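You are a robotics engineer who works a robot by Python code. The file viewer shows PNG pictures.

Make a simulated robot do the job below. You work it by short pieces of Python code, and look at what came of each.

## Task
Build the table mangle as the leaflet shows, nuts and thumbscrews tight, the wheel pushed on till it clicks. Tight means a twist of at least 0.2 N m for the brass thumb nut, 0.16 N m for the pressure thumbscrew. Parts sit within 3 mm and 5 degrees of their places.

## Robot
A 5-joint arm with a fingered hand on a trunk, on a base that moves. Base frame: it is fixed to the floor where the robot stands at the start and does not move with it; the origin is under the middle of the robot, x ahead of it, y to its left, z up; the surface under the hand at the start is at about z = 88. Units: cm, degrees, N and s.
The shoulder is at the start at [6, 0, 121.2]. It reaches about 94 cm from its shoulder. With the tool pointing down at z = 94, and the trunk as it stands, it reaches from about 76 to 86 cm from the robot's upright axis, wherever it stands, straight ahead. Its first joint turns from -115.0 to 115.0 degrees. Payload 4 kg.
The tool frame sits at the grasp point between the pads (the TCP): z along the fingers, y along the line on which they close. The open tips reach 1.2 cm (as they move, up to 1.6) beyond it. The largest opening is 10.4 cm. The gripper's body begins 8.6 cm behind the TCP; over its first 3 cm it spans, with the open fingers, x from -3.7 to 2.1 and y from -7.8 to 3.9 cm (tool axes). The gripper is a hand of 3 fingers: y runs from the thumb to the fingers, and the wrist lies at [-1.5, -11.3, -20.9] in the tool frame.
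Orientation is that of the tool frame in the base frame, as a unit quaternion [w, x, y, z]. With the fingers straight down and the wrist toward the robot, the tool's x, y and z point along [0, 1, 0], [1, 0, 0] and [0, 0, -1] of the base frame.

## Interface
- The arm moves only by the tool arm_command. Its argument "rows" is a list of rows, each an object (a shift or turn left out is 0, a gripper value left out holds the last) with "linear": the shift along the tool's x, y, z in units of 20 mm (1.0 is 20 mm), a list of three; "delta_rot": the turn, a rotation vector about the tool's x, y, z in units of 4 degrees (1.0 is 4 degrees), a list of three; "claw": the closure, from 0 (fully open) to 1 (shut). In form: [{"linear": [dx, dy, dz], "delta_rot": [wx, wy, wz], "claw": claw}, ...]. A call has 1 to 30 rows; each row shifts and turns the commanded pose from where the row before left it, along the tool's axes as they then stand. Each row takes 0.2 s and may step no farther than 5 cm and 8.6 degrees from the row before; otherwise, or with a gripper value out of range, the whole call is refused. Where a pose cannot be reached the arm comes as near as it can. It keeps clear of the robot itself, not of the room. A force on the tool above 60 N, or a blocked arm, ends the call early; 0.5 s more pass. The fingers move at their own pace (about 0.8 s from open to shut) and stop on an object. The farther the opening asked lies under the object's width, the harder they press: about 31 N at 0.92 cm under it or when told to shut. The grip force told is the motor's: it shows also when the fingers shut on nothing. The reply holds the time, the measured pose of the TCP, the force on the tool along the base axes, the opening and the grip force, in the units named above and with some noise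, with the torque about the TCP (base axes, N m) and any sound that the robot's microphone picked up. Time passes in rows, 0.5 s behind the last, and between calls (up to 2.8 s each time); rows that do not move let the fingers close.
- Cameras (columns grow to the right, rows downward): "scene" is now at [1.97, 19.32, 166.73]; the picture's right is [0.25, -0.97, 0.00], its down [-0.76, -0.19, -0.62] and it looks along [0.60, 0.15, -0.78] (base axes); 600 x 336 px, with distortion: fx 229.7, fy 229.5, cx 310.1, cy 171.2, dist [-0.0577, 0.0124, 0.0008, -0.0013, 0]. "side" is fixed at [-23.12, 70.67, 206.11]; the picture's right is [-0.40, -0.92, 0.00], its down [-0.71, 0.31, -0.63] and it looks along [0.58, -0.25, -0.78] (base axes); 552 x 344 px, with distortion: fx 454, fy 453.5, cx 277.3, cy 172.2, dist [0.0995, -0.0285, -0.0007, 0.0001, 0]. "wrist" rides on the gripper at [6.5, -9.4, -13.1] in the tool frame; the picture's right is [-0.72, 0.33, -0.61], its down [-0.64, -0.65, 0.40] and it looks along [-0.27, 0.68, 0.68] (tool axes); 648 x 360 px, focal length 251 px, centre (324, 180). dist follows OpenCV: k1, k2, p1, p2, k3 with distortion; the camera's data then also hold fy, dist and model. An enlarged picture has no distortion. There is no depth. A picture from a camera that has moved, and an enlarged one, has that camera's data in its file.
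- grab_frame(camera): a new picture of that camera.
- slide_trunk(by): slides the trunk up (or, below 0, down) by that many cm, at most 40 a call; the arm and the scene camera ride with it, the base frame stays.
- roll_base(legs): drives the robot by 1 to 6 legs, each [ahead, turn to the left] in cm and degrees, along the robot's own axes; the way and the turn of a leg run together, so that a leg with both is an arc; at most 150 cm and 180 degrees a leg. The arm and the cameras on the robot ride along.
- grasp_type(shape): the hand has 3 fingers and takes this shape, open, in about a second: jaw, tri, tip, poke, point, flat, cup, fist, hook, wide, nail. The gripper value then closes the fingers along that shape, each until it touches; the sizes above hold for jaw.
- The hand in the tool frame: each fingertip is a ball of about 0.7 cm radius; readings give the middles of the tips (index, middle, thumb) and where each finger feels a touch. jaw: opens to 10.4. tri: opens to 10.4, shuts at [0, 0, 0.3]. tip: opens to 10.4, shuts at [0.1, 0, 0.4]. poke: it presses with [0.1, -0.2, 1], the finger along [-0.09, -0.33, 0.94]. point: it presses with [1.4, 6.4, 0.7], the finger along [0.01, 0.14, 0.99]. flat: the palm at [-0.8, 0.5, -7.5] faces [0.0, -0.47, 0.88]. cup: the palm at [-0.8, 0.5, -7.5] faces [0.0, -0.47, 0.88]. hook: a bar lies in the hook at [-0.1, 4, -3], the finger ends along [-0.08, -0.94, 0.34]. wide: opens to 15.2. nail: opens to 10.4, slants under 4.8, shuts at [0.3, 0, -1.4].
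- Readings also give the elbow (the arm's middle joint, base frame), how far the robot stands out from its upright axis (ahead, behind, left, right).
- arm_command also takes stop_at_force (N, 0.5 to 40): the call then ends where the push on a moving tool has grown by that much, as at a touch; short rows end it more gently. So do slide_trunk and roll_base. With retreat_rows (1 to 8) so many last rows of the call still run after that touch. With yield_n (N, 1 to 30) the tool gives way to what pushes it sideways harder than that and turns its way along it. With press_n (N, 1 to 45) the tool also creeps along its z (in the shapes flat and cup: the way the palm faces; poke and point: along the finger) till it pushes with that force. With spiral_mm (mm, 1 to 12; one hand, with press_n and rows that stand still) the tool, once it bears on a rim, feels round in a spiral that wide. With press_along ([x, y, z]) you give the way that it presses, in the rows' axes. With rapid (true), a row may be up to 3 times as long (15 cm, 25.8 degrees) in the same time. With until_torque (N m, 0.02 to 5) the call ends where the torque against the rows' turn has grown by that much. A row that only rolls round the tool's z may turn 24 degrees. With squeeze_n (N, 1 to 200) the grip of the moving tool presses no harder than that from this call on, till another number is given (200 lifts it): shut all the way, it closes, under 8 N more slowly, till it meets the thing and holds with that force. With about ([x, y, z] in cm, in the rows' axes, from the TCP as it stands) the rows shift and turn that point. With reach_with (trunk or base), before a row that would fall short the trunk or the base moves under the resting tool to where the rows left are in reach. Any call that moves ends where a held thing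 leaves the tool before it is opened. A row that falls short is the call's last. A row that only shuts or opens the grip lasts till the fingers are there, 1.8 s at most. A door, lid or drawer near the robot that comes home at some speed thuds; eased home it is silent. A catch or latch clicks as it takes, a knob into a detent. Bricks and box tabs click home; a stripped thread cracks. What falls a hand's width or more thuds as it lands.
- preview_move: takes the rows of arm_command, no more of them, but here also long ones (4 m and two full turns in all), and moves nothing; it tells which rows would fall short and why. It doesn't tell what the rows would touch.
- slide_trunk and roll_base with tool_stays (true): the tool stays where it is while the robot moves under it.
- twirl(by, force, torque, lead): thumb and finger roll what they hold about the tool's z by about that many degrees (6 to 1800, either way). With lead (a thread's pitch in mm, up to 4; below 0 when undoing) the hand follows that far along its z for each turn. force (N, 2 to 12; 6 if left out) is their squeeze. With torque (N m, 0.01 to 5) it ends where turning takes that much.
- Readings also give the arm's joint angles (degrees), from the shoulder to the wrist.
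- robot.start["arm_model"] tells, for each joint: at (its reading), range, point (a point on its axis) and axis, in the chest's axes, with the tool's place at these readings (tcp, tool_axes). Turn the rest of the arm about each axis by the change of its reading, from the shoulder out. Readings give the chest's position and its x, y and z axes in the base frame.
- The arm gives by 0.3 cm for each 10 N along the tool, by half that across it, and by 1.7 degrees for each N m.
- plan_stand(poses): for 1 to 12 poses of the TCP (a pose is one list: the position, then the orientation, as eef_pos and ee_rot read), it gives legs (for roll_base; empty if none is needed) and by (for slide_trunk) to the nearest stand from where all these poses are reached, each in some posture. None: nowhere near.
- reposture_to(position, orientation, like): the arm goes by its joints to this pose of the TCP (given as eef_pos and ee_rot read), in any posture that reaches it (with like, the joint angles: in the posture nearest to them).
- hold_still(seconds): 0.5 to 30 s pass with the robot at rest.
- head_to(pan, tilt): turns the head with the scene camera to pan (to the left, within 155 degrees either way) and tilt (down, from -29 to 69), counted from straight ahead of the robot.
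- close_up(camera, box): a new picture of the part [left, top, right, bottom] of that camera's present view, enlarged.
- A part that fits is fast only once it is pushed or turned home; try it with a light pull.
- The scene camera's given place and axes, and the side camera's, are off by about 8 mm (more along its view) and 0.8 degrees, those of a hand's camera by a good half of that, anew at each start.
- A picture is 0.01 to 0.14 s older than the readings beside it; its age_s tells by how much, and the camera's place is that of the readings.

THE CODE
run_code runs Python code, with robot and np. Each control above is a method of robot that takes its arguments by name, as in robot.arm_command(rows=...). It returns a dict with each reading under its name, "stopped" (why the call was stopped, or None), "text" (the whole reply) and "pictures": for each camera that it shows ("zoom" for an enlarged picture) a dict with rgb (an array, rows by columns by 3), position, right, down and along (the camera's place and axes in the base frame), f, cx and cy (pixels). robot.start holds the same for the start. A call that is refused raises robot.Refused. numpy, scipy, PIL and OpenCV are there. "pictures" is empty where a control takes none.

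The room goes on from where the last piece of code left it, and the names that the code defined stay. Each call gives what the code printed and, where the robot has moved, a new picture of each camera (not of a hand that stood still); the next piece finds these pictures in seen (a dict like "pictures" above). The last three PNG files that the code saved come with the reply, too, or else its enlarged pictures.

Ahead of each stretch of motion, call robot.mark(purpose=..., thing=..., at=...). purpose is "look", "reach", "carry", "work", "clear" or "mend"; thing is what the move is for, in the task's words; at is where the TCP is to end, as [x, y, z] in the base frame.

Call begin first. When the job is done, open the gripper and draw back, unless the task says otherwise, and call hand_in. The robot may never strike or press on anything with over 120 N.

Request:
begin()

```text
The code runs in /workdir/runs/start0.
t: 0.0
eef_pos: [56.43, 1.91, 120.23]
ee_rot: [-0.002, 0.707, 0.707, 0.0]
wrist_force: [-0.1, 0.0, 0.0]
ft_torque: [0.01, 0.0, 0.03]
gripper_width: 10.37
grasp_force: 0.1
shape: jaw
fingertips: [[0.55, 5.72, 0.3], [-1.14, 5.8, 0.4], [-0.04, -5.89, 0.16]]
joint angles: [-0.4, 4.0, 0.0, 114.4, 0.0, 24.6, 0.3]
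elbow: [12.1, 0.04, 154.78]
trunk travel left (down, up): [-72.5, 26.5]
robot x, y, heading: [0.16, 0.05, -0.1]
stands out: [64.0, 28.6, 32.6, 32.6]
chest position: [-0.15, -0.01, 121.13]
chest axes: [[1.0, 0.0, 0.0], [0.0, 1.0, -0.0001], [0.0, 0.0001, 1.0]]
head pan, tilt: [14.3, 51.4]
at 0 s; pictures: scene, wrist, side
```

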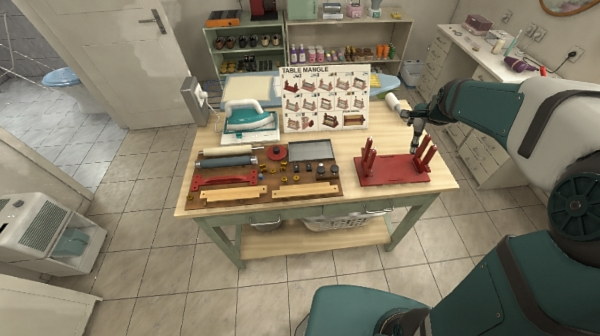

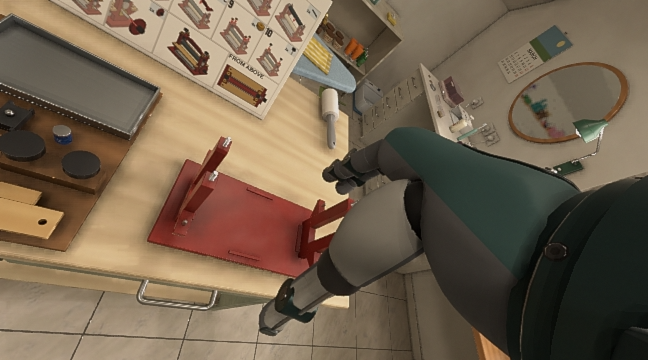

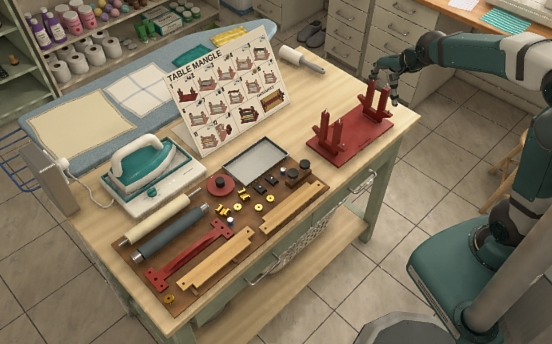

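```python
from PIL import Image
import json
print(robot.start.keys())
print(robot.start['arm_model'])
def save(p,name):
    Image.fromarray(np.asarray(p['rgb']).astype(np.uint8)).save(name)
def cu(cam,box,name=None):
    r=robot.close_up(camera=cam,box=box)
    p=r['pictures']['zoom']
    if name: save(p,name)
    return p
p=cu('scene',[275,60,375,135],'leaf.png'); print(p['rgb'].shape,{k:v for k,v in p.items() if k!='rgb'})
p=cu('scene',[180,135,350,215],'parts.png')
p=cu('side',[160,20,300,160],'leaf2.png')
```

```text
dict_keys(['stopped', 'text', 't', 'eef_pos', 'ee_rot', 'wrist_force', 'ft_torque', 'gripper_width', 'grasp_force', 'shape', 'fingertips', 'joint angles', 'elbow', 'trunk travel left (down, up)', 'robot x, y, heading', 'stands out', 'chest position', 'chest axes', 'head pan, tilt', 'pictures', 'arm_model'])
{'at': [-0.39, 3.99, 0.0, 114.43, 0.0, 24.58, 0.32], 'range': [[-112.0, 112.0], [-18.0, 155.0], [0.0, 0.0], [2.0, 147.0], [0.0, 0.0], [-115.0, 115.0], [-172.0, 172.0]], 'point': [[6.0, -0.01, -9.99], [6.0, -0.01, 0.01], [6.71, -0.01, 10.16], [12.09, 0.03, 33.6], [23.85, 0.11, 31.49], [45.05, 0.25, 20.01], [49.27, 0.28, 14.42]], 'axis': [[0.0, 0.0001, -1.0], [-0.0068, 1.0, 0.0001], [0.0, 0.0, 0.0], [-0.0068, 1.0, 0.0001], [0.0, 0.0, 0.0], [-0.0068, 1.0, 0.0001], [0.6018, 0.0041, -0.7987]], 'slides': [False, False, False, False, False, False, False], 'tcp': [56.4, 1.86, -0.91], 'tool_axes': [[-0.0023, 1.0, 0.0035], [1.0, 0.0023, 0.0], [0.0, 0.0035, -1.0]]}
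(332, 600, 3) {'position': array([  1.97,  19.32, 166.73]), 'right': array([ 2.462e-01, -9.692e-01,  1.000e-04]), 'down': array([-0.758 , -0.1926, -0.6232]), 'along': array([ 0.604 ,  0.1534, -0.7821]), 'f': 986.7, 'cx': 234.1, 'cy': 487.6, 'age_s': 0.022}
at 0 s; pictures: leaf.png, parts.png, leaf2.png
```

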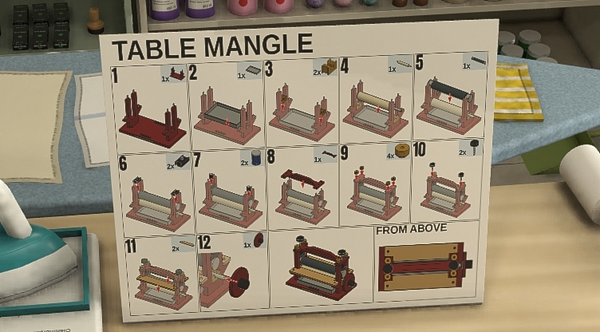

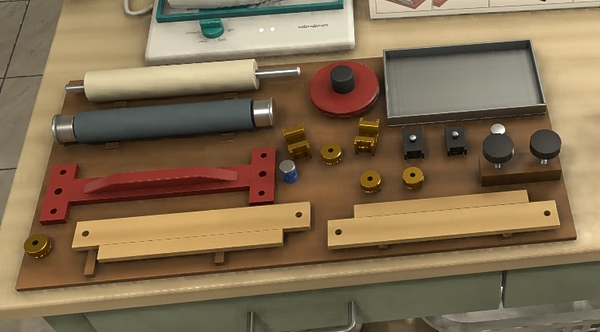

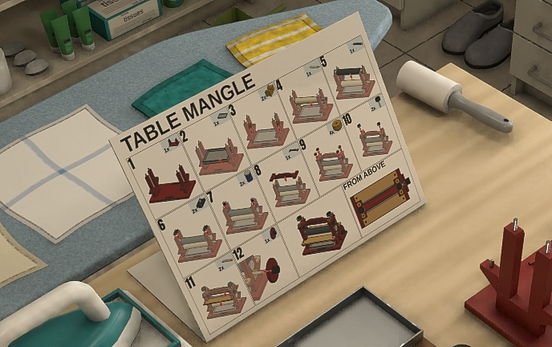

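```python
p=cu('scene',[280,68,330,96],'a.png')
p=cu('scene',[325,66,375,94],'b.png')
p=cu('scene',[280,88,330,116],'c.png')
```

```text
at 0 s; pictures: a.png, b.png, c.png
```

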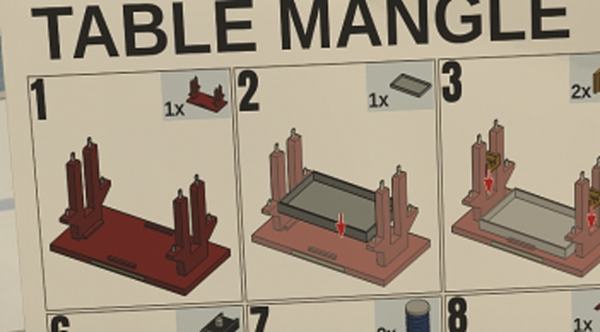

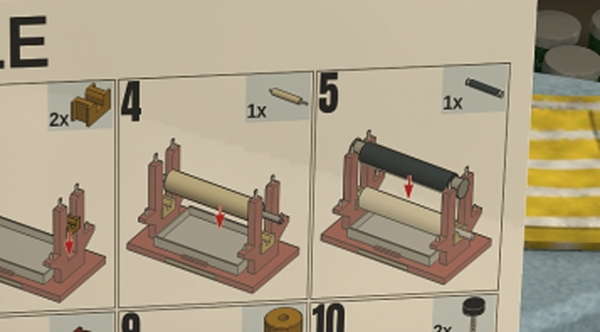

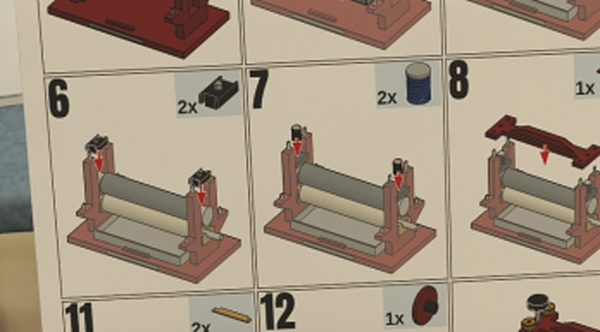

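```python
p=cu('scene',[325,86,375,114],'a.png')
p=cu('scene',[282,106,332,134],'b.png')
p=cu('scene',[322,104,372,132],'c.png')
```

```text
at 0 s; pictures: a.png, b.png, c.png
```

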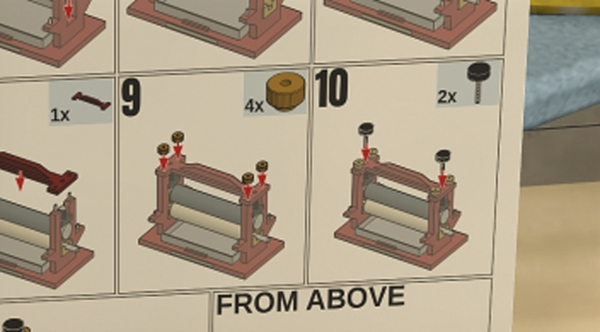

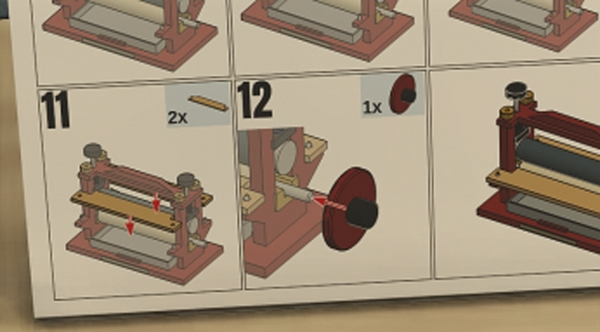

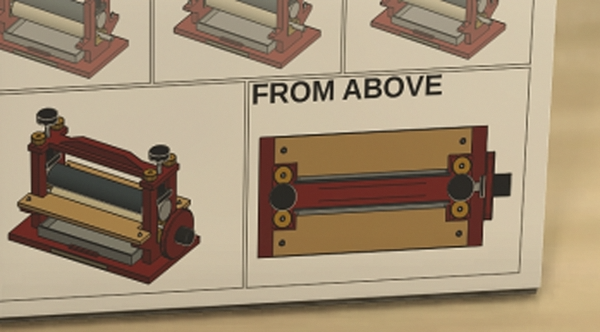

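```python
p=cu('scene',[345,130,445,195],'a.png')
p=cu('side',[295,70,405,170],'b.png')
p=cu('wrist',[130,120,360,290],'c.png')
```

```text
at 0 s; pictures: a.png, b.png, c.png
```

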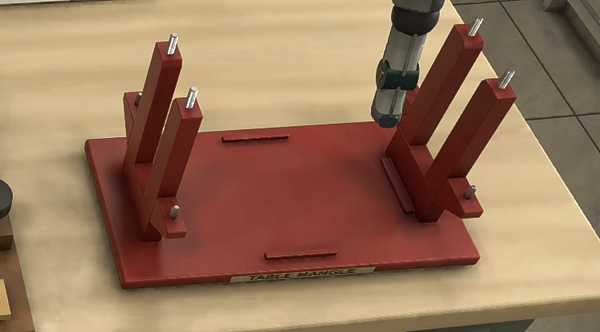

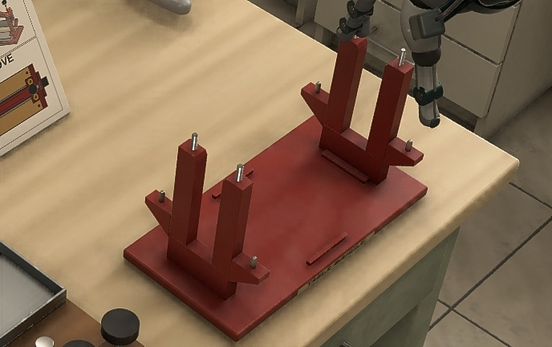

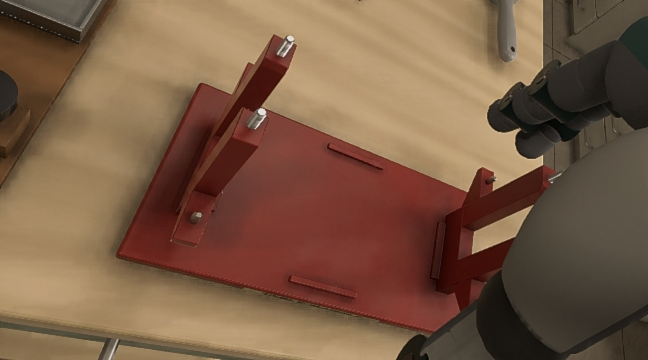

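```python
p=cu('scene',[250,150,310,184],'a.png')
p=cu('scene',[285,152,345,186],'b.png')
p=cu('side',[200,155,320,230],'c.png')
```

```text
at 0 s; pictures: a.png, b.png, c.png
```

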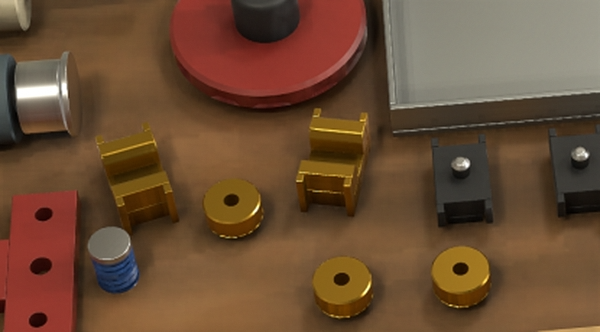

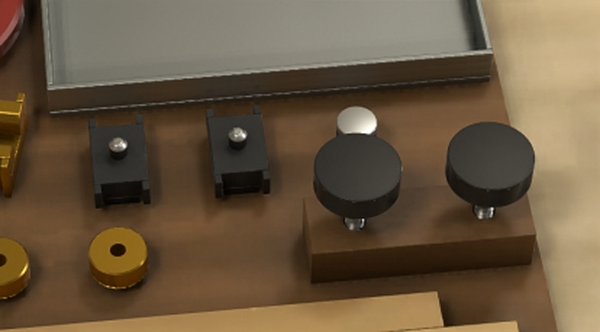

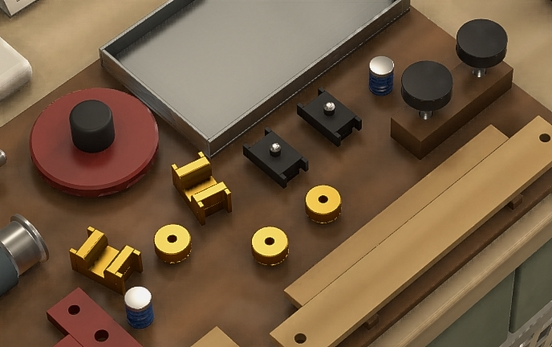

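```python
p=cu('scene',[183,138,273,188],'a.png')
p=cu('scene',[183,168,273,218],'b.png')
p=cu('side',[105,185,265,315],'c.png')
```

```text
at 0 s; pictures: a.png, b.png, c.png
```

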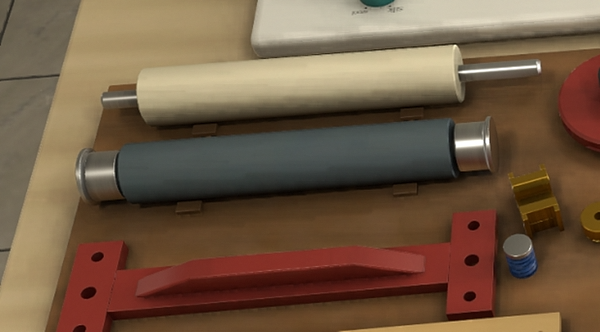

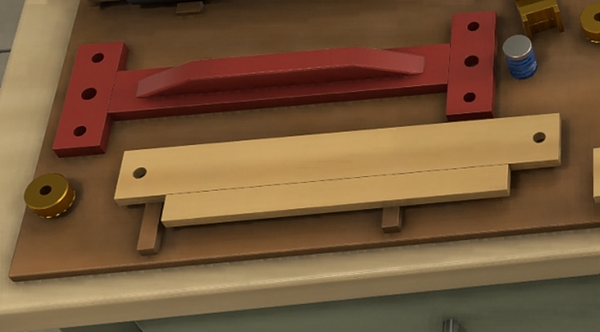

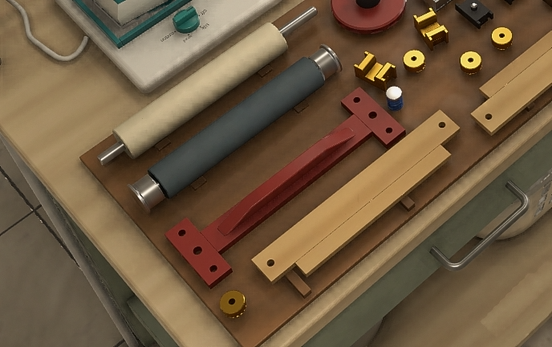

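```python
import time, cv2, pickle
for k,v in robot.start['pictures'].items():
    print(k,{a:(b.tolist() if hasattr(b,'tolist') else b) for a,b in v.items() if a!='rgb'}, v['rgb'].shape)
t0=time.time()
p=cu('scene',[200,140,300,196]); print(time.time()-t0, p['rgb'].shape, p['f'],p['cx'],p['cy'])
p=cu('scene',[300,140,400,196]); print(time.time()-t0, p['rgb'].shape, p['f'],p['cx'],p['cy'])
p=cu('side',[200,140,292,197]); print(time.time()-t0, p['rgb'].shape, p['f'],p['cx'],p['cy'])
p=cu('wrist',[200,140,308,200]); print(time.time()-t0, p['rgb'].shape, p['f'],p['cx'],p['cy'],p['position'],p['along'])
p=cu('wrist',[200,140,308,200]); print(time.time()-t0, p['rgb'].shape, p['f'],p['cx'],p['cy'],p['position'],p['along'])
print([m for m in dir(robot) if not m.startswith('_')])
```

```text
scene {'position': [1.97, 19.32, 166.73], 'right': [0.2462, -0.9692, 0.0001], 'down': [-0.758, -0.1926, -0.6232], 'along': [0.604, 0.1534, -0.7821], 'f': 229.7, 'cx': 310.1, 'cy': 171.2, 'fy': 229.5, 'dist': [-0.0577, 0.0124, 0.0008, -0.0013, 0.0], 'model': 'radial', 'age_s': 0.022} (336, 600, 3)
wrist {'position': [46.88, 8.27, 133.38], 'right': [0.3288, -0.7201, 0.6109], 'down': [-0.6511, -0.6415, -0.4058], 'along': [0.6841, -0.2644, -0.6798], 'f': 250.6, 'cx': 324.0, 'cy': 180.0, 'age_s': 0.031} (360, 648, 3)
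side {'position': [-23.12, 70.67, 206.11], 'right': [-0.4023, -0.9155, 0.0], 'down': [-0.7103, 0.3121, -0.631], 'along': [0.5777, -0.2538, -0.7758], 'f': 454.0, 'cx': 277.3, 'cy': 172.2, 'fy': 453.5, 'dist': [0.0995, -0.0285, -0.0007, 0.0001, 0.0], 'model': 'radial', 'age_s': 0.028} (344, 552, 3)
0.8696200847625732 (332, 600, 3) 1345.1 655.6 185.2
1.6086246967315674 (332, 600, 3) 1345.1 63.2 185.2
2.276646375656128 (347, 552, 3) 2729.5 463.4 195.4
3.039806365966797 (360, 648, 3) 1503.8 744.0 240.0 [ 46.88   8.27 133.38] [ 0.6841 -0.2644 -0.6798]
3.6715028285980225 (360, 648, 3) 1503.8 744.0 240.0 [ 46.88   8.27 133.38] [ 0.6841 -0.2644 -0.6798]
['Refused', 'start']
at 0 s; pictures: 022_zoom.png, 023_zoom.png, 024_zoom.png
```

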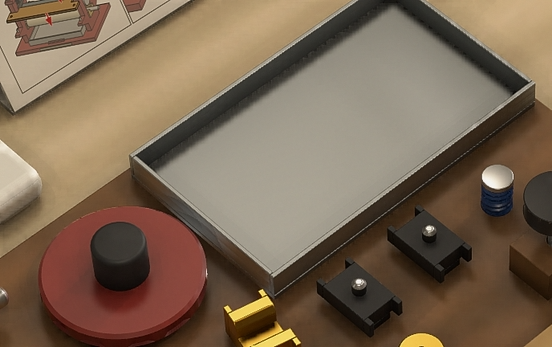

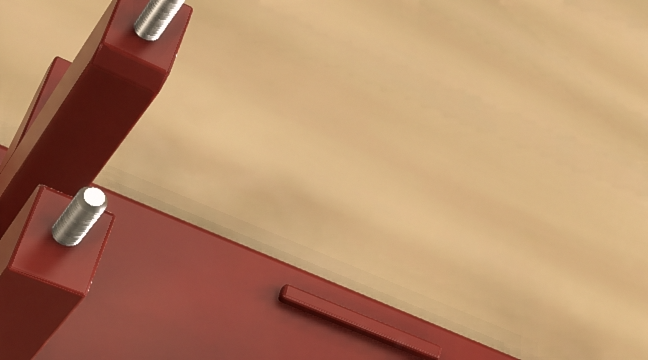

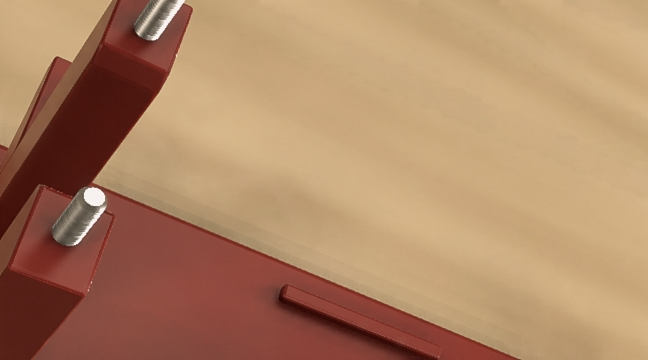

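```python
lib=r'''
import numpy as np, cv2, pickle, time
from PIL import Image, ImageDraw
from scipy.spatial.transform import Rotation as Rot
from scipy.optimize import least_squares
np.set_printoptions(precision=3,suppress=True,linewidth=150)
SZ={'scene':(600,336,229.7),'side':(552,344,454.),'wrist':(648,360,250.6)}
def A(*x): return np.array(x[0] if len(x)==1 else x,float)
def mosaic(cam,box,z=6):
    W,H,f0=SZ[cam]; w=W/z; h=H/z
    l,t,r,b=box
    nx=max(1,int(np.ceil((r-l-w)/(w*0.9)))+1); ny=max(1,int(np.ceil((b-t-h)/(h*0.88)))+1)
    xs=np.linspace(l,r-w,nx) if nx>1 else [min(max((l+r-w)/2,0),W-w)]
    ys=np.linspace(t,b-h,ny) if ny>1 else [min(max((t+b-h)/2,0),H-h)]
    ps=[]
    for y in ys:
        for x in xs:
            ps.append(robot.close_up(camera=cam,box=[float(x),float(y),float(x+w),float(y+h)])['pictures']['zoom'])
    F=f0*z
    ex=[]
    for p in ps:
        hh,ww=p['rgb'].shape[:2]; s=F/p['f']
        ex.append([-p['cx']*s,-p['cy']*s,(ww-p['cx'])*s,(hh-p['cy'])*s])
    ex=np.array(ex); x0,y0=np.floor(ex[:,:2].min(0)); x1,y1=np.ceil(ex[:,2:].max(0))
    CW,CH=int(x1-x0),int(y1-y0)
    acc=np.zeros((CH,CW,3),np.float32); wt=np.zeros((CH,CW),np.float32)
    for p in ps:
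        hh,ww=p['rgb'].shape[:2]; s=F/p['f']
        # pixel centres at integer+0.5 convention
        M=np.array([[s,0,(0.5-p['cx'])*s-x0-0.5],[0,s,(0.5-p['cy'])*s-y0-0.5]])
        m=np.minimum.outer(np.minimum(np.arange(hh)+1,hh-np.arange(hh)),np.minimum(np.arange(ww)+1,ww-np.arange(ww))).astype(np.float32)**2
        im=cv2.warpAffine(np.asarray(p['rgb']).astype(np.float32),M,(CW,CH),flags=cv2.INTER_CUBIC,borderMode=cv2.BORDER_REPLICATE)
        mm=cv2.warpAffine(m,M,(CW,CH))
        acc+=im*mm[...,None]; wt+=mm
    out={'rgb':np.clip(acc/np.maximum(wt,1e-6)[...,None],0,255).astype(np.uint8),'f':F,'cx':-x0,'cy':-y0,'cam':cam}
    for k in ['position','right','down','along']: out[k]=np.mean([p[k] for p in ps],0)
    return out
def camR(P):
    R=np.array([P['right'],P['down'],P['along']],float).T
    u,s,vt=np.linalg.svd(R); return u@vt
def ray(P,uv):
    d=camR(P)@np.array([(uv[0]-P['cx'])/P['f'],(uv[1]-P['cy'])/P['f'],1.]); return np.array(P['position'],float),d/np.linalg.norm(d)
def proj(P,X):
    X=np.asarray(X,float); c=(X-np.array(P['position']))@camR(P)
    return np.stack([P['cx']+P['f']*c[...,0]/c[...,2],P['cy']+P['f']*c[...,1]/c[...,2]],-1)
def onz(P,uv,z):
    o,d=ray(P,uv); return o+d*(z-o[2])/d[2]
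def onplane(P,uv,p0,n):
    o,d=ray(P,uv); n=A(n); return o+d*((A(p0)-o)@n)/(d@n)
def tri(*obs):
    M=np.zeros((3,3)); b=np.zeros(3); rs=[ray(P,uv) for P,uv in obs]
    for o,d in rs:
        Q=np.eye(3)-np.outer(d,d); M+=Q; b+=Q@o
    X=np.linalg.solve(M,b)
    return X,np.array([np.linalg.norm(np.cross(X-o,d)) for o,d in rs])
def show(P,box=None,s=1,name='a.png',pts=None,lines=None,step=None,gamma=1.0,ret=False):
    im=np.asarray(P['rgb']).astype(np.uint8); H,W=im.shape[:2]
    if box is None: box=[0,0,W,H]
    l,t,r,b=[int(round(v)) for v in box]; l=max(l,0);t=max(t,0);r=min(r,W);b=min(b,H)
    c=im[t:b,l:r]
    if gamma!=1: c=(255*(c/255.)**gamma).astype(np.uint8)
    c=cv2.resize(c,(int((r-l)*s),int((b-t)*s)),interpolation=cv2.INTER_CUBIC if s>=1 else cv2.INTER_AREA)
    I=Image.fromarray(c); D=ImageDraw.Draw(I)
    if step is None: step=[v for v in (5,10,20,50,100,200,500) if v*s>=45][0]
    for x in range((l//step+1)*step,r,step):
        D.line([((x-l)*s,0),((x-l)*s,6)],fill=(0,255,255)); D.text(((x-l)*s+2,4),str(x),fill=(0,255,255))
    for y in range((t//step+1)*step,b,step):
        D.line([(0,(y-t)*s),(6,(y-t)*s)],fill=(0,255,255)); D.text((8,(y-t)*s-5),str(y),fill=(0,255,255))
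    if lines is not None:
        for L in lines:
            L=np.asarray(L,float)
            if L.shape[1]==3: L=proj(P,L)
            D.line([((u-l)*s-0.5,(v-t)*s-0.5) for u,v in L],fill=(0,255,0))
    if pts is not None:
        for q in pts:
            q=np.asarray(q,float)
            if len(q)==3: q=proj(P,q)
            u,v=(q[0]-l)*s-0.5,(q[1]-t)*s-0.5
            D.line([(u-4,v),(u+4,v)],fill=(0,255,0)); D.line([(u,v-4),(u,v+4)],fill=(0,255,0))
    if ret: return I
    I.save(name)
def sheet(ims,name='a.png',cols=None):
    cols=cols or len(ims); rows=(len(ims)+cols-1)//cols
    w=max(i.width for i in ims); h=max(i.height for i in ims)
    S=Image.new('RGB',(cols*(w+3),rows*(h+3)))
    for k,i in enumerate(ims): S.paste(i,((k%cols)*(w+3),(k//cols)*(h+3)))
    S.save(name)
def circ(c,r,n=(0,0,1),N=40):
    n=A(n)/np.linalg.norm(n); a=np.cross(n,[1,0,0] if abs(n[0])<0.9 else [0,1,0]); a/=np.linalg.norm(a); b=np.cross(n,a)
    t=np.linspace(0,2*np.pi,N+1)[:,None]; return A(c)+r*(np.cos(t)*a+np.sin(t)*b)
def q2R(q): return Rot.from_quat([q[1],q[2],q[3],q[0]]).as_matrix()
def R2q(R):
    q=Rot.from_matrix(R).as_quat(); return [float(q[3]),float(q[0]),float(q[1]),float(q[2])]
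def RV(v): return Rot.from_rotvec(np.radians(A(v))).as_matrix()
def rv(R): return np.degrees(Rot.from_matrix(R).as_rotvec())
'''
open('/workdir/lib1.py','w').write(lib)
exec(lib)
S0=mosaic('scene',[170,125,465,222]); D0=mosaic('side',[100,60,425,325]); W0=mosaic('wrist',[0,20,380,300])
pickle.dump((S0,D0,W0),open('/workdir/m0.pkl','wb'))
print(S0['rgb'].shape,D0['rgb'].shape,W0['rgb'].shape)
show(S0,[0,0,1050,600],1,'a.png'); show(S0,[1000,0,1800,500],1.4,'b.png'); show(D0,[1150,50,1900,650],1.4,'c.png')
```

```text
(601, 1819, 3) (1584, 1933, 3) (1680, 2280, 3)
at 0 s; pictures: a.png, b.png, c.png
```

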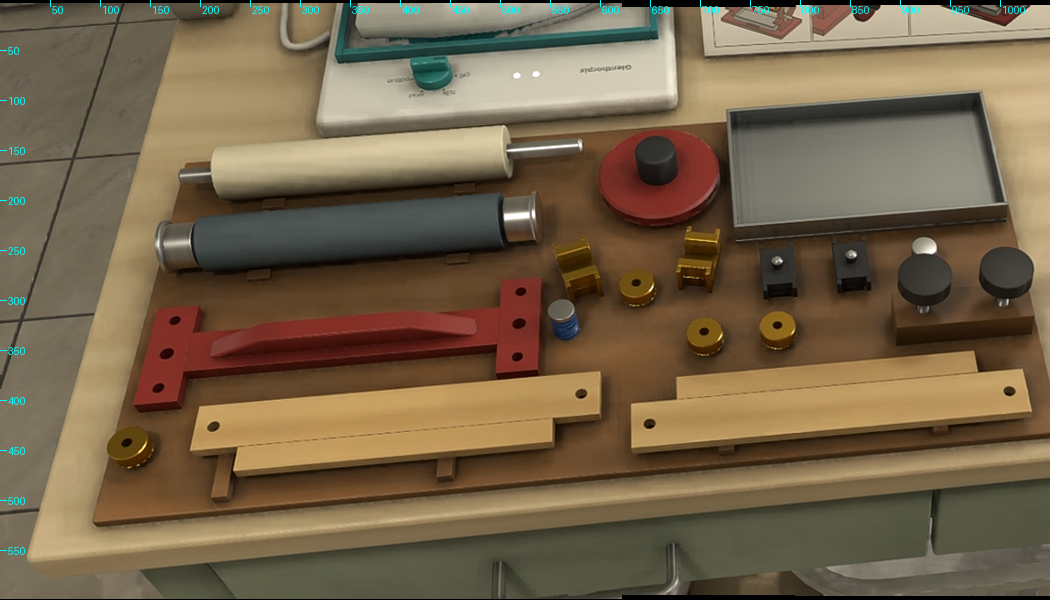

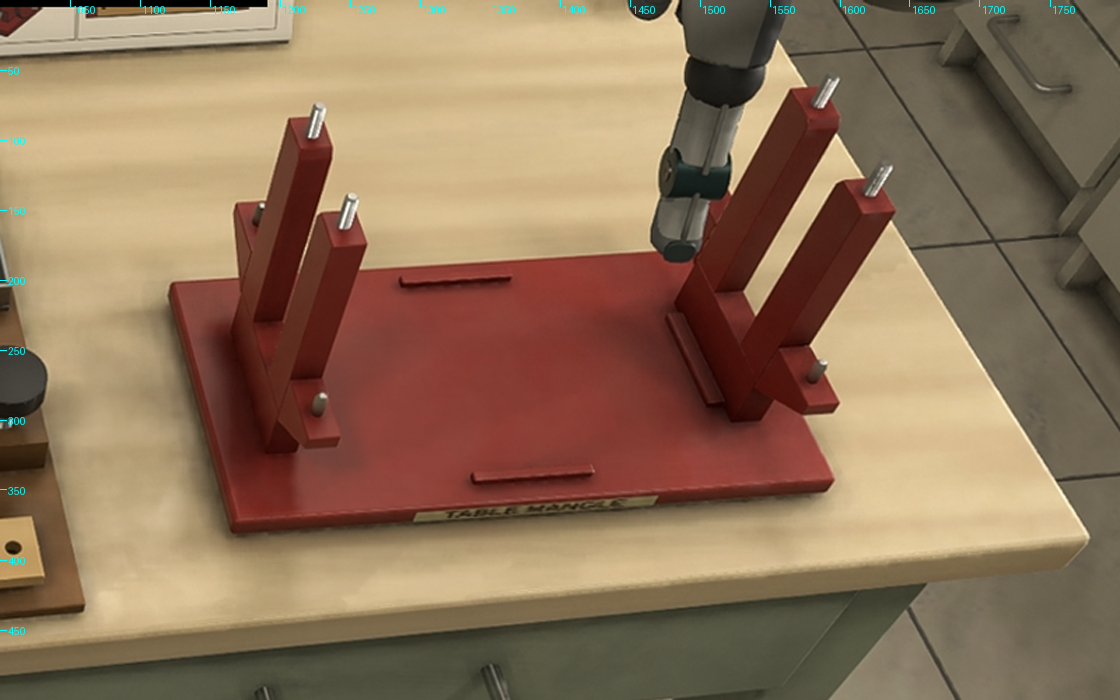

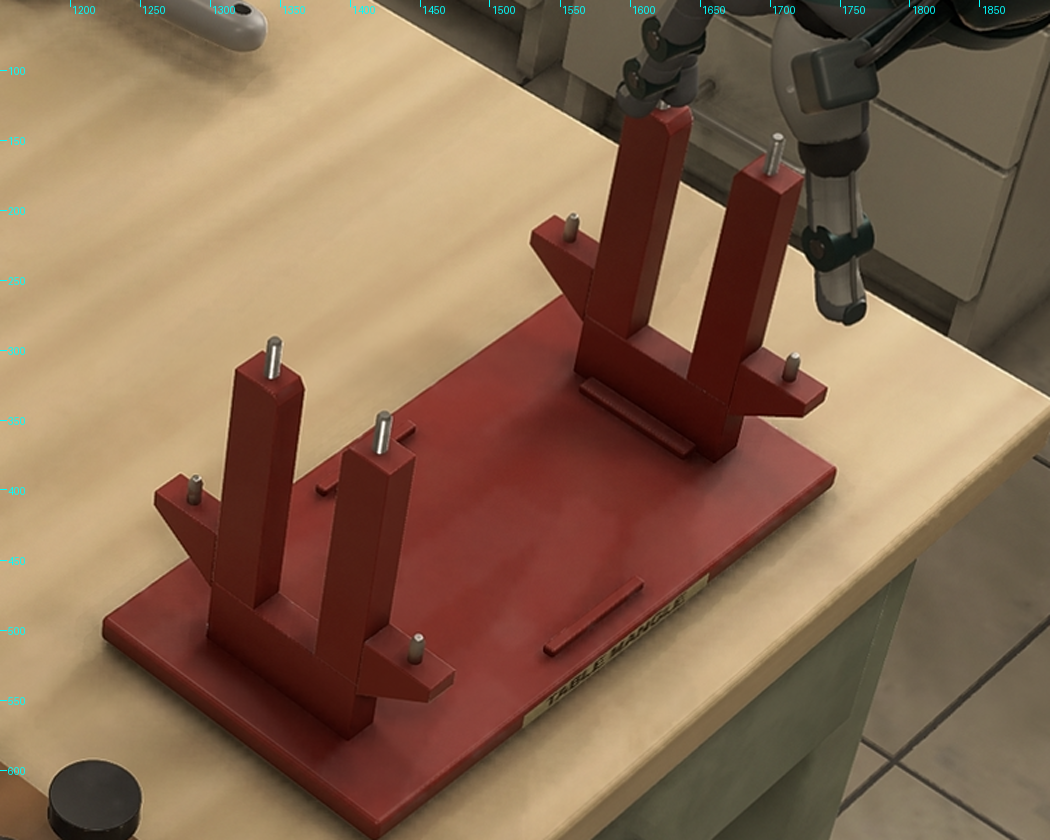

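```python
show(D0,[50,750,1000,1584],1.2,'a.png'); show(D0,[550,430,1400,1100],1.3,'b.png'); show(W0,[700,550,2280,1680],0.75,'c.png')
```

```text
at 0 s; pictures: a.png, b.png, c.png
```

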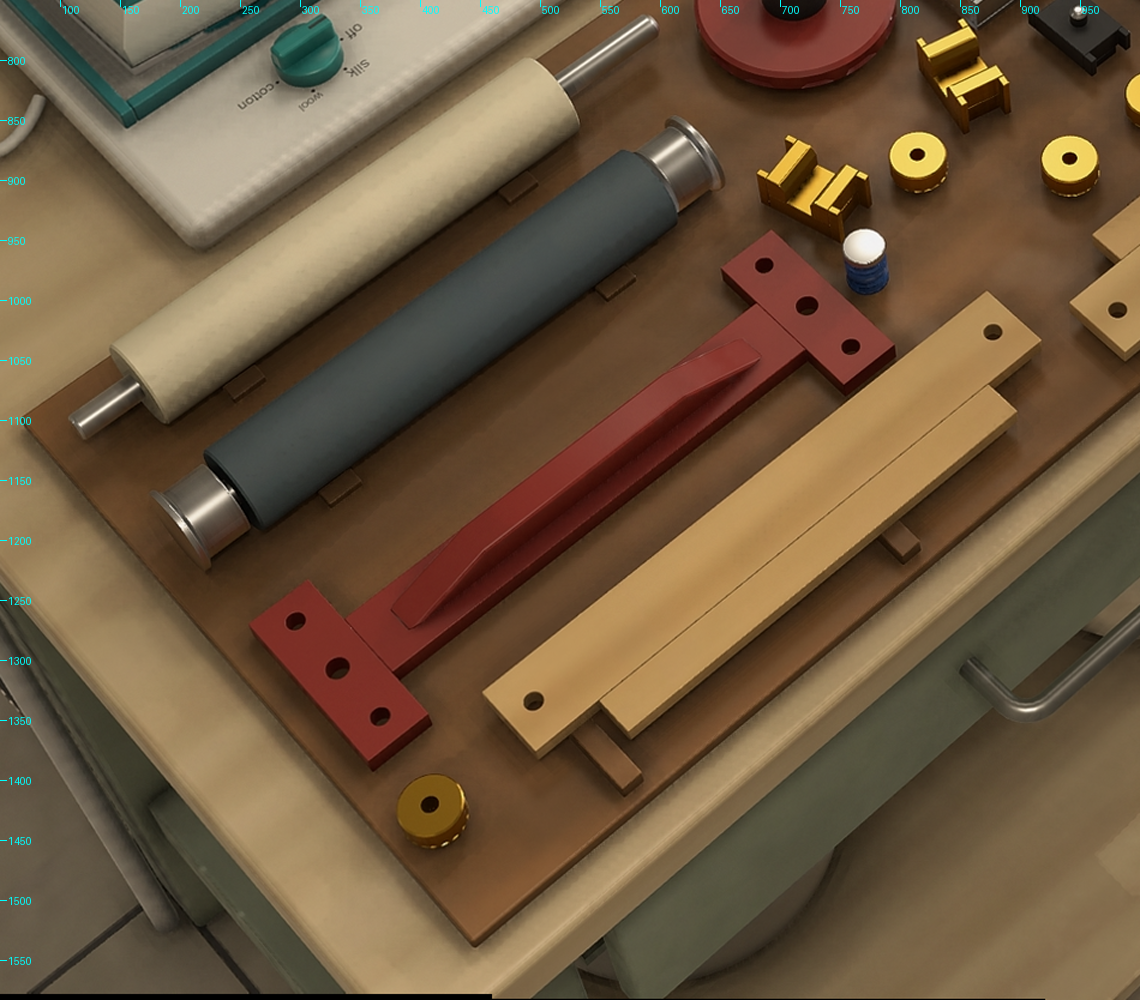

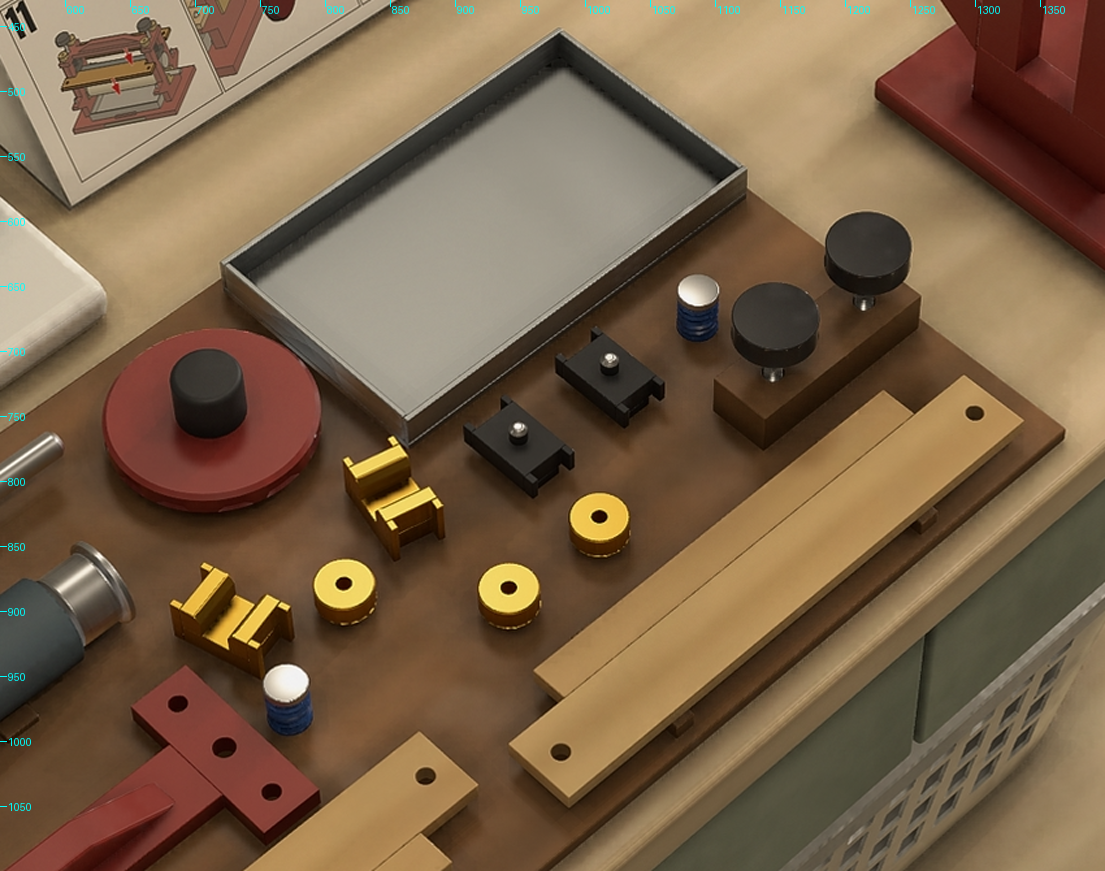

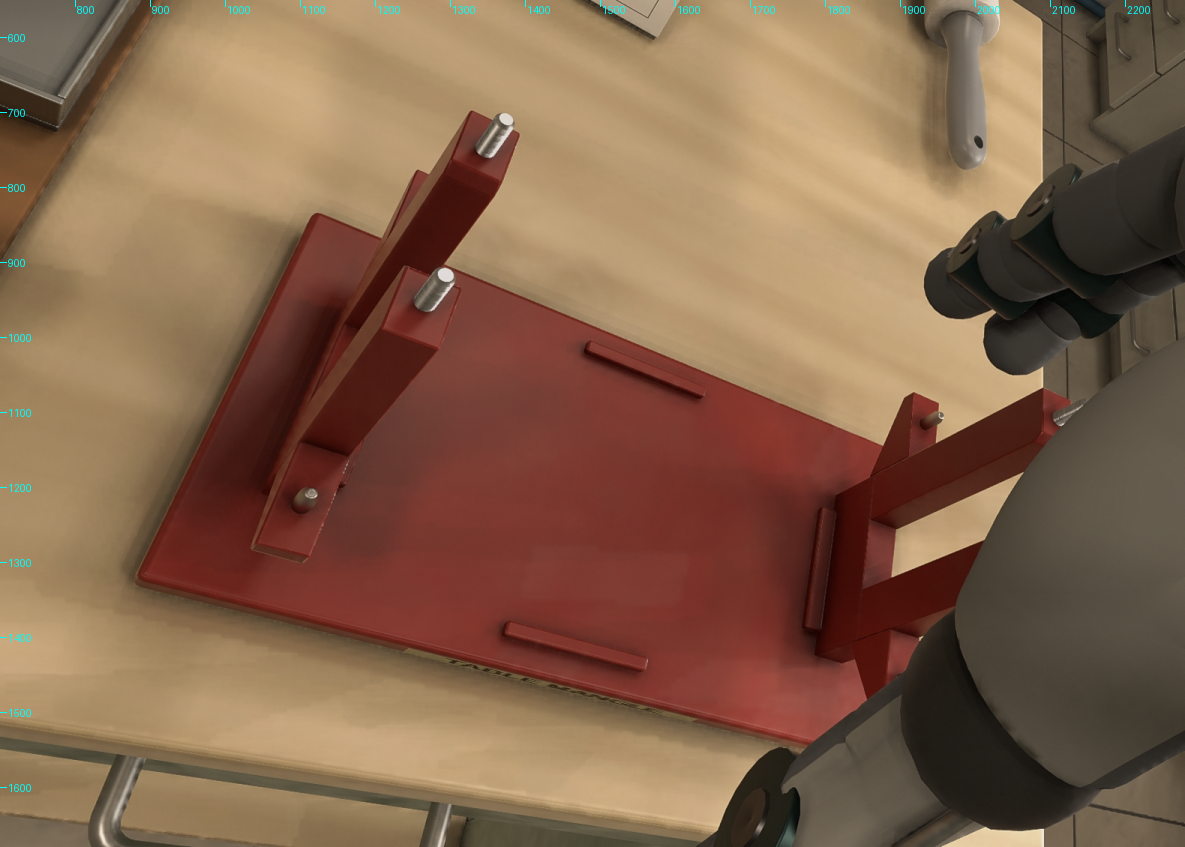

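```python
def V(P,l,t,s): return lambda u,v:(P,(l+(u+0.5)/s,t+(v+0.5)/s))
Sa=V(S0,0,0,1);Sb=V(S0,1000,0,1.4);Dc=V(D0,1150,50,1.4);Da=V(D0,50,750,1.2);Db=V(D0,550,430,1.3);Wc=V(W0,700,550,.75)
O={'sLF':[Sb(319,106),Dc(275,342),Wc(504,120)],'sLN':[Sb(352,197),Dc(384,416),Wc(445,274)],'sRN':[Sb(887,163),Dc(778,137)],
'dLN':[Sb(322,396),Dc(419,637),Wc(311,493)],'dRN':[Sb(822,362),Dc(795,356)],'dRF':[Dc(574,216),Wc(940,416)],
'brLF':[Sa(174.5,320.5),Da(295.5,621.5)],'brLM':[Sa(166.5,353.5),Da(337.5,668)],'brLN':[Sa(158,388),Da(380,716)],
'brRF':[Sa(520.5,291.5),Da(764,265)],'brRM':[Sa(519,323.5),Da(807,305)],'brRN':[Sa(517,357),Da(850.5,346.5)],
'b1L':[Sa(213,426.5),Da(533.5,701)],'b1R':[Sa(581,394),Da(992.5,332)],'b2L':[Sa(649.5,424),Db(561,752)],'b2R':[Sa(1009,391.5),Db(975,413)],
'n1':[Sa(126.5,442.5),Da(430,804)],'n2':[Sa(636,283),Db(343.5,583.5)],'n3':[Sa(704,331.5),Db(509,588)],'n4':[Sa(777.5,325),Db(599,516.5)],
'p1':[Sa(777,260),Db(518.5,429)],'p2':[Sa(851,254),Db(610,359)],
'trLF':[Sa(726.5,109),Db(221,265)],'trRF':[Sa(982,92),Db(561,30)],'trRN':[Sa(1007,204),Db(746,171),Wc(60,97)],'trLN':[Sa(735,225),Db(408,420)],
'sp1':[Sa(561.5,310),Db(286,682)],'sp2':[Sa(924,246),Db(698,290)],
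'ts1':[Sa(924.5,274),Db(775,316)],'ts2':[Sa(1006.5,267),Db(868,244)],'hub':[Sa(656,151),Db(207,376)],
'matLN':[Sa(94,521),Da(474,943)],'matRN':[Sb(84,607),Db(1064,433)],
'baLF':[Sb(171,283),Dc(104,622),Wc(315,214)],'baLN':[Sb(232,520),Dc(378,826),Wc(139,577)],'baRN':[Sb(834,478),Dc(835,467)],
'tabRN':[Sb(1088,536),Dc(1052,402)],
}
X0={}
for k,o in O.items():
    X,e=tri(*o); X0[k]=X; print(k,X.round(2),e.round(2))
```

```text
sLF [ 69.5   12.56 106.02] [1.28 0.59 0.93]
sLN [ 64.01  10.74 106.27] [1.14 0.63 0.87]
sRN [ 71.63 -11.11 106.9 ] [0.9 0.9]
dLN [60.82  9.76 96.87] [1.02 0.69 0.82]
dRN [ 69.15 -12.43  96.59] [0.86 0.86]
dRF [ 83.14 -10.83  92.18] [0.26 0.26]
brLF [45.43 79.41 90.31] [0.78 0.78]
brLM [42.82 78.41 90.3 ] [0.75 0.75]
brLN [40.2  77.43 90.28] [0.73 0.73]
brRF [53.81 57.33 90.13] [0.79 0.79]
brRM [51.22 56.34 90.08] [0.77 0.77]
brRN [48.6  55.37 90.02] [0.74 0.74]
b1L [38.14 71.9  90.81] [0.71 0.71]
b1R [46.56 49.84 90.51] [0.72 0.72]
b2L [45.51 44.67 90.42] [0.72 0.72]
b2R [54.   22.45 90.09] [0.75 0.75]
n1 [35.66 76.61 90.86] [0.7 0.7]
n2 [56.17 49.52 90.64] [0.79 0.79]
n3 [53.38 43.57 90.54] [0.79 0.79]
n4 [55.22 38.88 90.44] [0.79 0.79]
p1 [60.09 40.34 91.27] [0.83 0.83]
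p2 [61.98 35.44 91.21] [0.82 0.82]
trLF [73.48 48.46 91.27] [1. 1.]
trRF [80.51 29.75 91.04] [0.97 0.97]
trRN [69.7  25.38 90.2 ] [1.28 0.66 0.78]
trLN [62.52 44.25 91.13] [0.89 0.89]
sp1 [52.17 53.34 91.4 ] [0.75 0.75]
sp2 [63.84 30.58 91.33] [0.85 0.85]
ts1 [58.7  29.49 94.73] [0.78 0.78]
ts2 [60.67 24.31 94.69] [0.79 0.79]
hub [66.35 51.38 93.19] [0.85 0.85]
matLN [30.76 76.69 88.99] [0.77 0.77]
matRN [53.01 18.61 87.88] [0.76 0.76]
baLF [73.04 17.17 88.96] [1.35 0.69 0.95]
baLN [58.26 12.19 89.45] [1.12 0.72 0.88]
baRN [ 69.23 -16.24  88.51] [0.88 0.88]
tabRN [ 70.8  -29.48  85.94] [0.9 0.9]
at 0 s; pictures: none, as the robot has not moved
```

```python
def corr(P,c):
    Q=dict(P); R=camR(P); R2=R@RV(c[3:6]); Q['position']=A(P['position'])+R@A(c[:3]); Q['right'],Q['down'],Q['along']=R2.T; return Q
cams={id(S0):0,id(D0):1,id(W0):2}; Ps=[S0,D0,W0]
keys=list(O.keys())
groups=[['sLF','sLN','sRN'],['dLN','dRN','dRF'],['brLF','brLM','brLN','brRF','brRM','brRN'],['b1L','b1R','b2L','b2R'],['n1','n2','n3','n4'],['p1','p2'],['trLF','trRF','trRN','trLN'],['sp1','sp2'],['ts1','ts2'],['matLN','matRN'],['baLF','baLN','baRN']]
def res(x):
    cs=x[:18].reshape(3,6); X=x[18:].reshape(-1,3); Q=[corr(P,c) for P,c in zip(Ps,cs)]
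    r=[]
    for i,k in enumerate(keys):
        w=0.3 if k.startswith(('ba','tab','mat')) else 1
        for P,uv in O[k]: r+=list(w*(proj(Q[cams[id(P)]],X[i])-uv)/(1.0 if P is not W0 else 2))
    for j,c in enumerate(cs):
        s=1 if j<2 else 0.55
        r+=list(c[:3]/A(.5,.5,.9)/s)+list(c[3:]/(.5*s))
    for g in groups:
        z=A([X[keys.index(k),2] for k in g]); r+=list((z-z.mean())/0.03)
    return A(r)
x0=np.r_[np.zeros(18),np.concatenate([X0[k] for k in keys])]
so=least_squares(res,x0); print(so.cost,so.x[:18].reshape(3,6))
X1={k:so.x[18+3*i:21+3*i] for i,k in enumerate(keys)}
d=X1['sLN']-X1['sRN']; print('mangle yaw',np.degrees(np.arctan2(d[1],d[0]))-90,np.linalg.norm(d))
d=X1['matLN']-X1['matRN']; th=np.degrees(np.arctan2(d[1],d[0]))-90; print('mat yaw',th)
Rt=RV([0,0,th])
for k in keys: print(k,X1[k].round(2),(Rt.T@X1[k]).round(2))
```

```text
10.781324483016862 [[ 0.397  0.641  0.695 -0.627 -0.005  0.237]
 [ 0.205  0.24  -0.336  0.205  0.182  0.395]
 [ 0.052 -0.3   -0.188 -0.149  0.149 -0.105]]
mangle yaw 18.83168870502901 23.617963848285246
mat yaw 20.11409753145722
sLF [ 68.86  12.14 105.94] [ 68.84 -12.28 105.94]
sLN [ 63.62  10.3  105.94] [ 63.28 -12.2  105.94]
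sRN [ 71.24 -12.05 105.94] [ 62.75 -35.82 105.94]
dLN [60.62  9.26 96.19] [ 60.1  -12.15  96.19]
dRN [ 68.19 -13.01  96.19] [ 59.55 -35.67  96.19]
dRF [79.62 -9.12 96.19] [ 71.63 -35.94  96.19]
brLF [45.55 78.99 89.1 ] [69.94 58.51 89.1 ]
brLM [42.92 78.   89.1 ] [67.13 58.48 89.1 ]
brLN [40.27 77.02 89.1 ] [64.3  58.47 89.1 ]
brRF [53.73 56.69 89.1 ] [69.95 34.76 89.1 ]
brRM [51.1 55.7 89.1] [67.13 34.73 89.1 ]
brRN [48.43 54.73 89.1 ] [64.3  34.74 89.1 ]
b1L [38.13 71.44 89.72] [60.37 53.97 89.72]
b1R [46.29 49.18 89.72] [60.38 30.26 89.72]
b2L [45.15 44.   89.72] [57.53 25.79 89.72]
b2R [53.29 21.79 89.72] [57.53  2.14 89.72]
n1 [35.7  76.21 89.72] [59.73 59.29 89.72]
n2 [55.98 48.82 89.72] [69.36 26.59 89.72]
n3 [53.08 42.87 89.72] [64.59 22.   89.72]
n4 [54.84 38.16 89.72] [64.62 16.98 89.72]
p1 [59.83 39.6  90.38] [69.8  16.61 90.38]
p2 [61.64 34.68 90.38] [69.81 11.37 90.38]
trLF [73.53 47.7  90.04] [85.45 19.51 90.04]
trRF [80.3  28.9  90.04] [85.34 -0.48 90.04]
trRN [69.18 24.9  90.05] [73.52 -0.41 90.05]
trLN [62.41 43.51 90.04] [73.57 19.39 90.04]
sp1 [52.01 52.68 90.47] [66.95 31.58 90.47]
sp2 [63.49 29.8  90.48] [69.86  6.15 90.48]
ts1 [58.25 28.75 94.04] [64.58  6.97 94.04]
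ts2 [60.15 23.57 94.04] [64.59  1.44 94.04]
hub [66.39 50.66 92.03] [79.77 24.74 92.03]
matLN [30.74 76.3  87.84] [55.1  61.08 87.84]
matRN [52.07 18.05 87.84] [55.1  -0.96 87.84]
baLF [72.56 16.69 88.69] [73.88 -9.28 88.69]
baLN [58.04 11.68 88.69] [58.51 -8.99 88.69]
baRN [ 67.77 -16.47  88.69] [ 57.97 -38.78  88.69]
tabRN [ 69.21 -29.55  86.2 ] [ 54.82 -51.55  86.2 ]
at 0 s; pictures: none, as the robot has not moved
```

```python
cs=so.x[:18].reshape(3,6)
S1,D1,W1=[corr(P,c) for P,c in zip(Ps,cs)]
Sa=V(S1,0,0,1);Sb=V(S1,1000,0,1.4);Dc=V(D1,1150,50,1.4);Da=V(D1,50,750,1.2);Db=V(D1,550,430,1.3);Wc=V(W1,700,550,.75)
def T(X): return (Rt.T@A(X)).round(2)
print('b1 corners',[T(onz(*Da(*p),89.72)) for p in [(482,692),(538,753),(987,291),(1041,340),(599,702),(632,735),(989,384),(1017,411)]])
print('b2 corners',[T(onz(*Db(*p),89.72)) for p in [(509,745),(570,801),(964,375),(1023,421),(533,672),(563,697),(884,390),(914,412)]])
print('batten',T(tri(Sa(212,497),Da(624,790))[0]),T(tri(Sa(229,495),Da(642,777))[0]))
print('bridge corners',[T(onz(*Da(*p),89.1)) for p in [(250,626),(309,581),(372,764),(431,717),(346,620),(396,672),(757,302),(808,349)]])
print('lower shaft ends',T(tri(Sa(581,145),Da(651,25))[0]),T(tri(Sa(180,177),Da(76,428))[0]))
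th_m=18.83; Rm=RV([0,0,th_m]); cm=(X1['sLN']+X1['sRN'])/2+Rm@A(2.79,0,0); cm[2]=0
def M(X): return (Rm.T@(A(X)-cm)).round(2)
for k in ['sLF','sLN','sRN','dLN','dRN','dRF','baLF','baLN','baRN']: print(k,M(X1[k]))
for k,o in {'postLN near-left':[Sb(325,245),Dc(389,474),Wc(381,329)],'postLN near-right':[Sb(366,243),Dc(414,454),Wc(437,348)],
 'postLF far-left':[Sb(291,118),Dc(237,371),Wc(471,111)],
 'bracketLN nl':[Sb(304,438),Dc(430,688),Wc(253,546)],'bracketLN nr':[Sb(340,436),Dc(454,670),Wc(308,558)],
 'bracketLN in-r':[Sb(324,378),Dc(389,623),Wc(349,455)],
 'slotR far-left':[Sb(716,291),Dc(629,337),Wc(870,520)],'slotR far-right':[Sb(744,290),Dc(649,325),Wc(896,528)],
 'slotR near-left':[Dc(690,376),Wc(862,591)],
 'footRN':[Sb(731,421),Dc(718,463),Wc(815,655)],
 'ribN l':[Sb(472,475),Dc(546,650),Wc(506,627)],'ribN r':[Sb(593,468),Dc(641,581),Wc(646,661)],
 'ribF l':[Sb(400,279),Dc(318,489),Wc(587,345)],'ribF r':[Sb(511,276),Dc(413,425),Wc(704,393)],
 'ribR f':[Sb(672,314),Dc(585,382),Wc(826,510)],'ribR n':[Sb(714,402),Dc(690,449),Wc(811,628)],
 }.items():
    X,e=tri(*o); print(k,M(X),e.round(2))
show(S1,[140,100,620,300],2.2,'a.png'); show(D1,[650,730,1080,1020],2.5,'b.png'); show(S1,[530,210,900,370],3,'c.png')
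```

```text
b1 corners [array([62.06, 55.16, 89.72]), array([58.53, 55.13, 89.72]), array([62.04, 29.08, 89.72]), array([58.69, 29.08, 89.72]), array([58.58, 52.19, 89.72]), array([56.62, 52.12, 89.72]), array([58.62, 32.04, 89.72]), array([56.87, 32.07, 89.72])]
b2 corners [array([59.15, 27.02, 89.72]), array([55.68, 27.06, 89.72]), array([59.21,  0.98, 89.72]), array([55.85,  1.02, 89.72]), array([60.97, 24.05, 89.72]), array([59.3 , 24.01, 89.72]), array([61.01,  3.96, 89.72]), array([59.34,  3.91, 89.72])]
batten [55.55 53.53 88.81] [55.71 52.63 88.49]
bridge corners [array([71.02, 59.9 , 89.1 ]), array([71.04, 57.12, 89.1 ]), array([62.9 , 59.83, 89.1 ]), array([62.91, 57.08, 89.1 ]), array([68.6 , 57.05, 89.1 ]), array([65.4 , 56.95, 89.1 ]), array([68.73, 36.14, 89.1 ]), array([65.45, 36.09, 89.1 ])]
lower shaft ends [82.77 30.6  90.11] [82.7  60.14 90.2 ]
sLF [  2.77  11.86 105.94]
sLN [ -2.79  11.81 105.94]
sRN [ -2.79 -11.81 105.94]
dLN [-5.97 11.79 96.19]
dRN [ -5.99 -11.73  96.19]
dRF [  6.08 -11.73  96.19]
baLF [ 7.73 14.97 88.69]
baLN [-7.63 14.92 88.69]
baRN [ -7.5  -14.88  88.69]
postLN near-left [ -4.01  12.7  104.28] [0.23 0.08 0.17]
postLN near-right [ -3.95  11.09 104.23] [0.02 0.06 0.06]
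postLF far-left [  3.89  12.57 104.19] [0.07 0.04 0.04]
bracketLN nl [-7.55 12.7  95.11] [0.15 0.06 0.16]
bracketLN nr [-7.41 11.05 94.87] [0.05 0.05 0.1 ]
bracketLN in-r [-3.91 11.   94.83] [0.05 0.03 0.03]
slotR far-left [  1.63 -10.91  92.62] [0.05 0.04 0.08]
slotR far-right [  1.92 -12.68  92.12] [0.03 0.09 0.08]
slotR near-left [ -1.89 -10.66  92.93] [0.04 0.04]
footRN [ -3.9  -11.04  88.98] [0.05 0.11 0.08]
ribN l [-6.21  2.94 89.15] [0.07 0.05 0.08]
ribN r [-6.14 -3.15 88.94] [0.06 0.12 0.09]
ribF l [ 6.61  3.   89.18] [0.03 0.05 0.07]
ribF r [ 6.58 -3.04 89.01] [0.06 0.04 0.04]
ribR f [  3.01 -10.4   89.3 ] [0.03 0.04 0.02]
ribR n [ -2.85 -10.43  89.35] [0.06 0.04 0.03]
at 0 s; pictures: a.png, b.png, c.png
```

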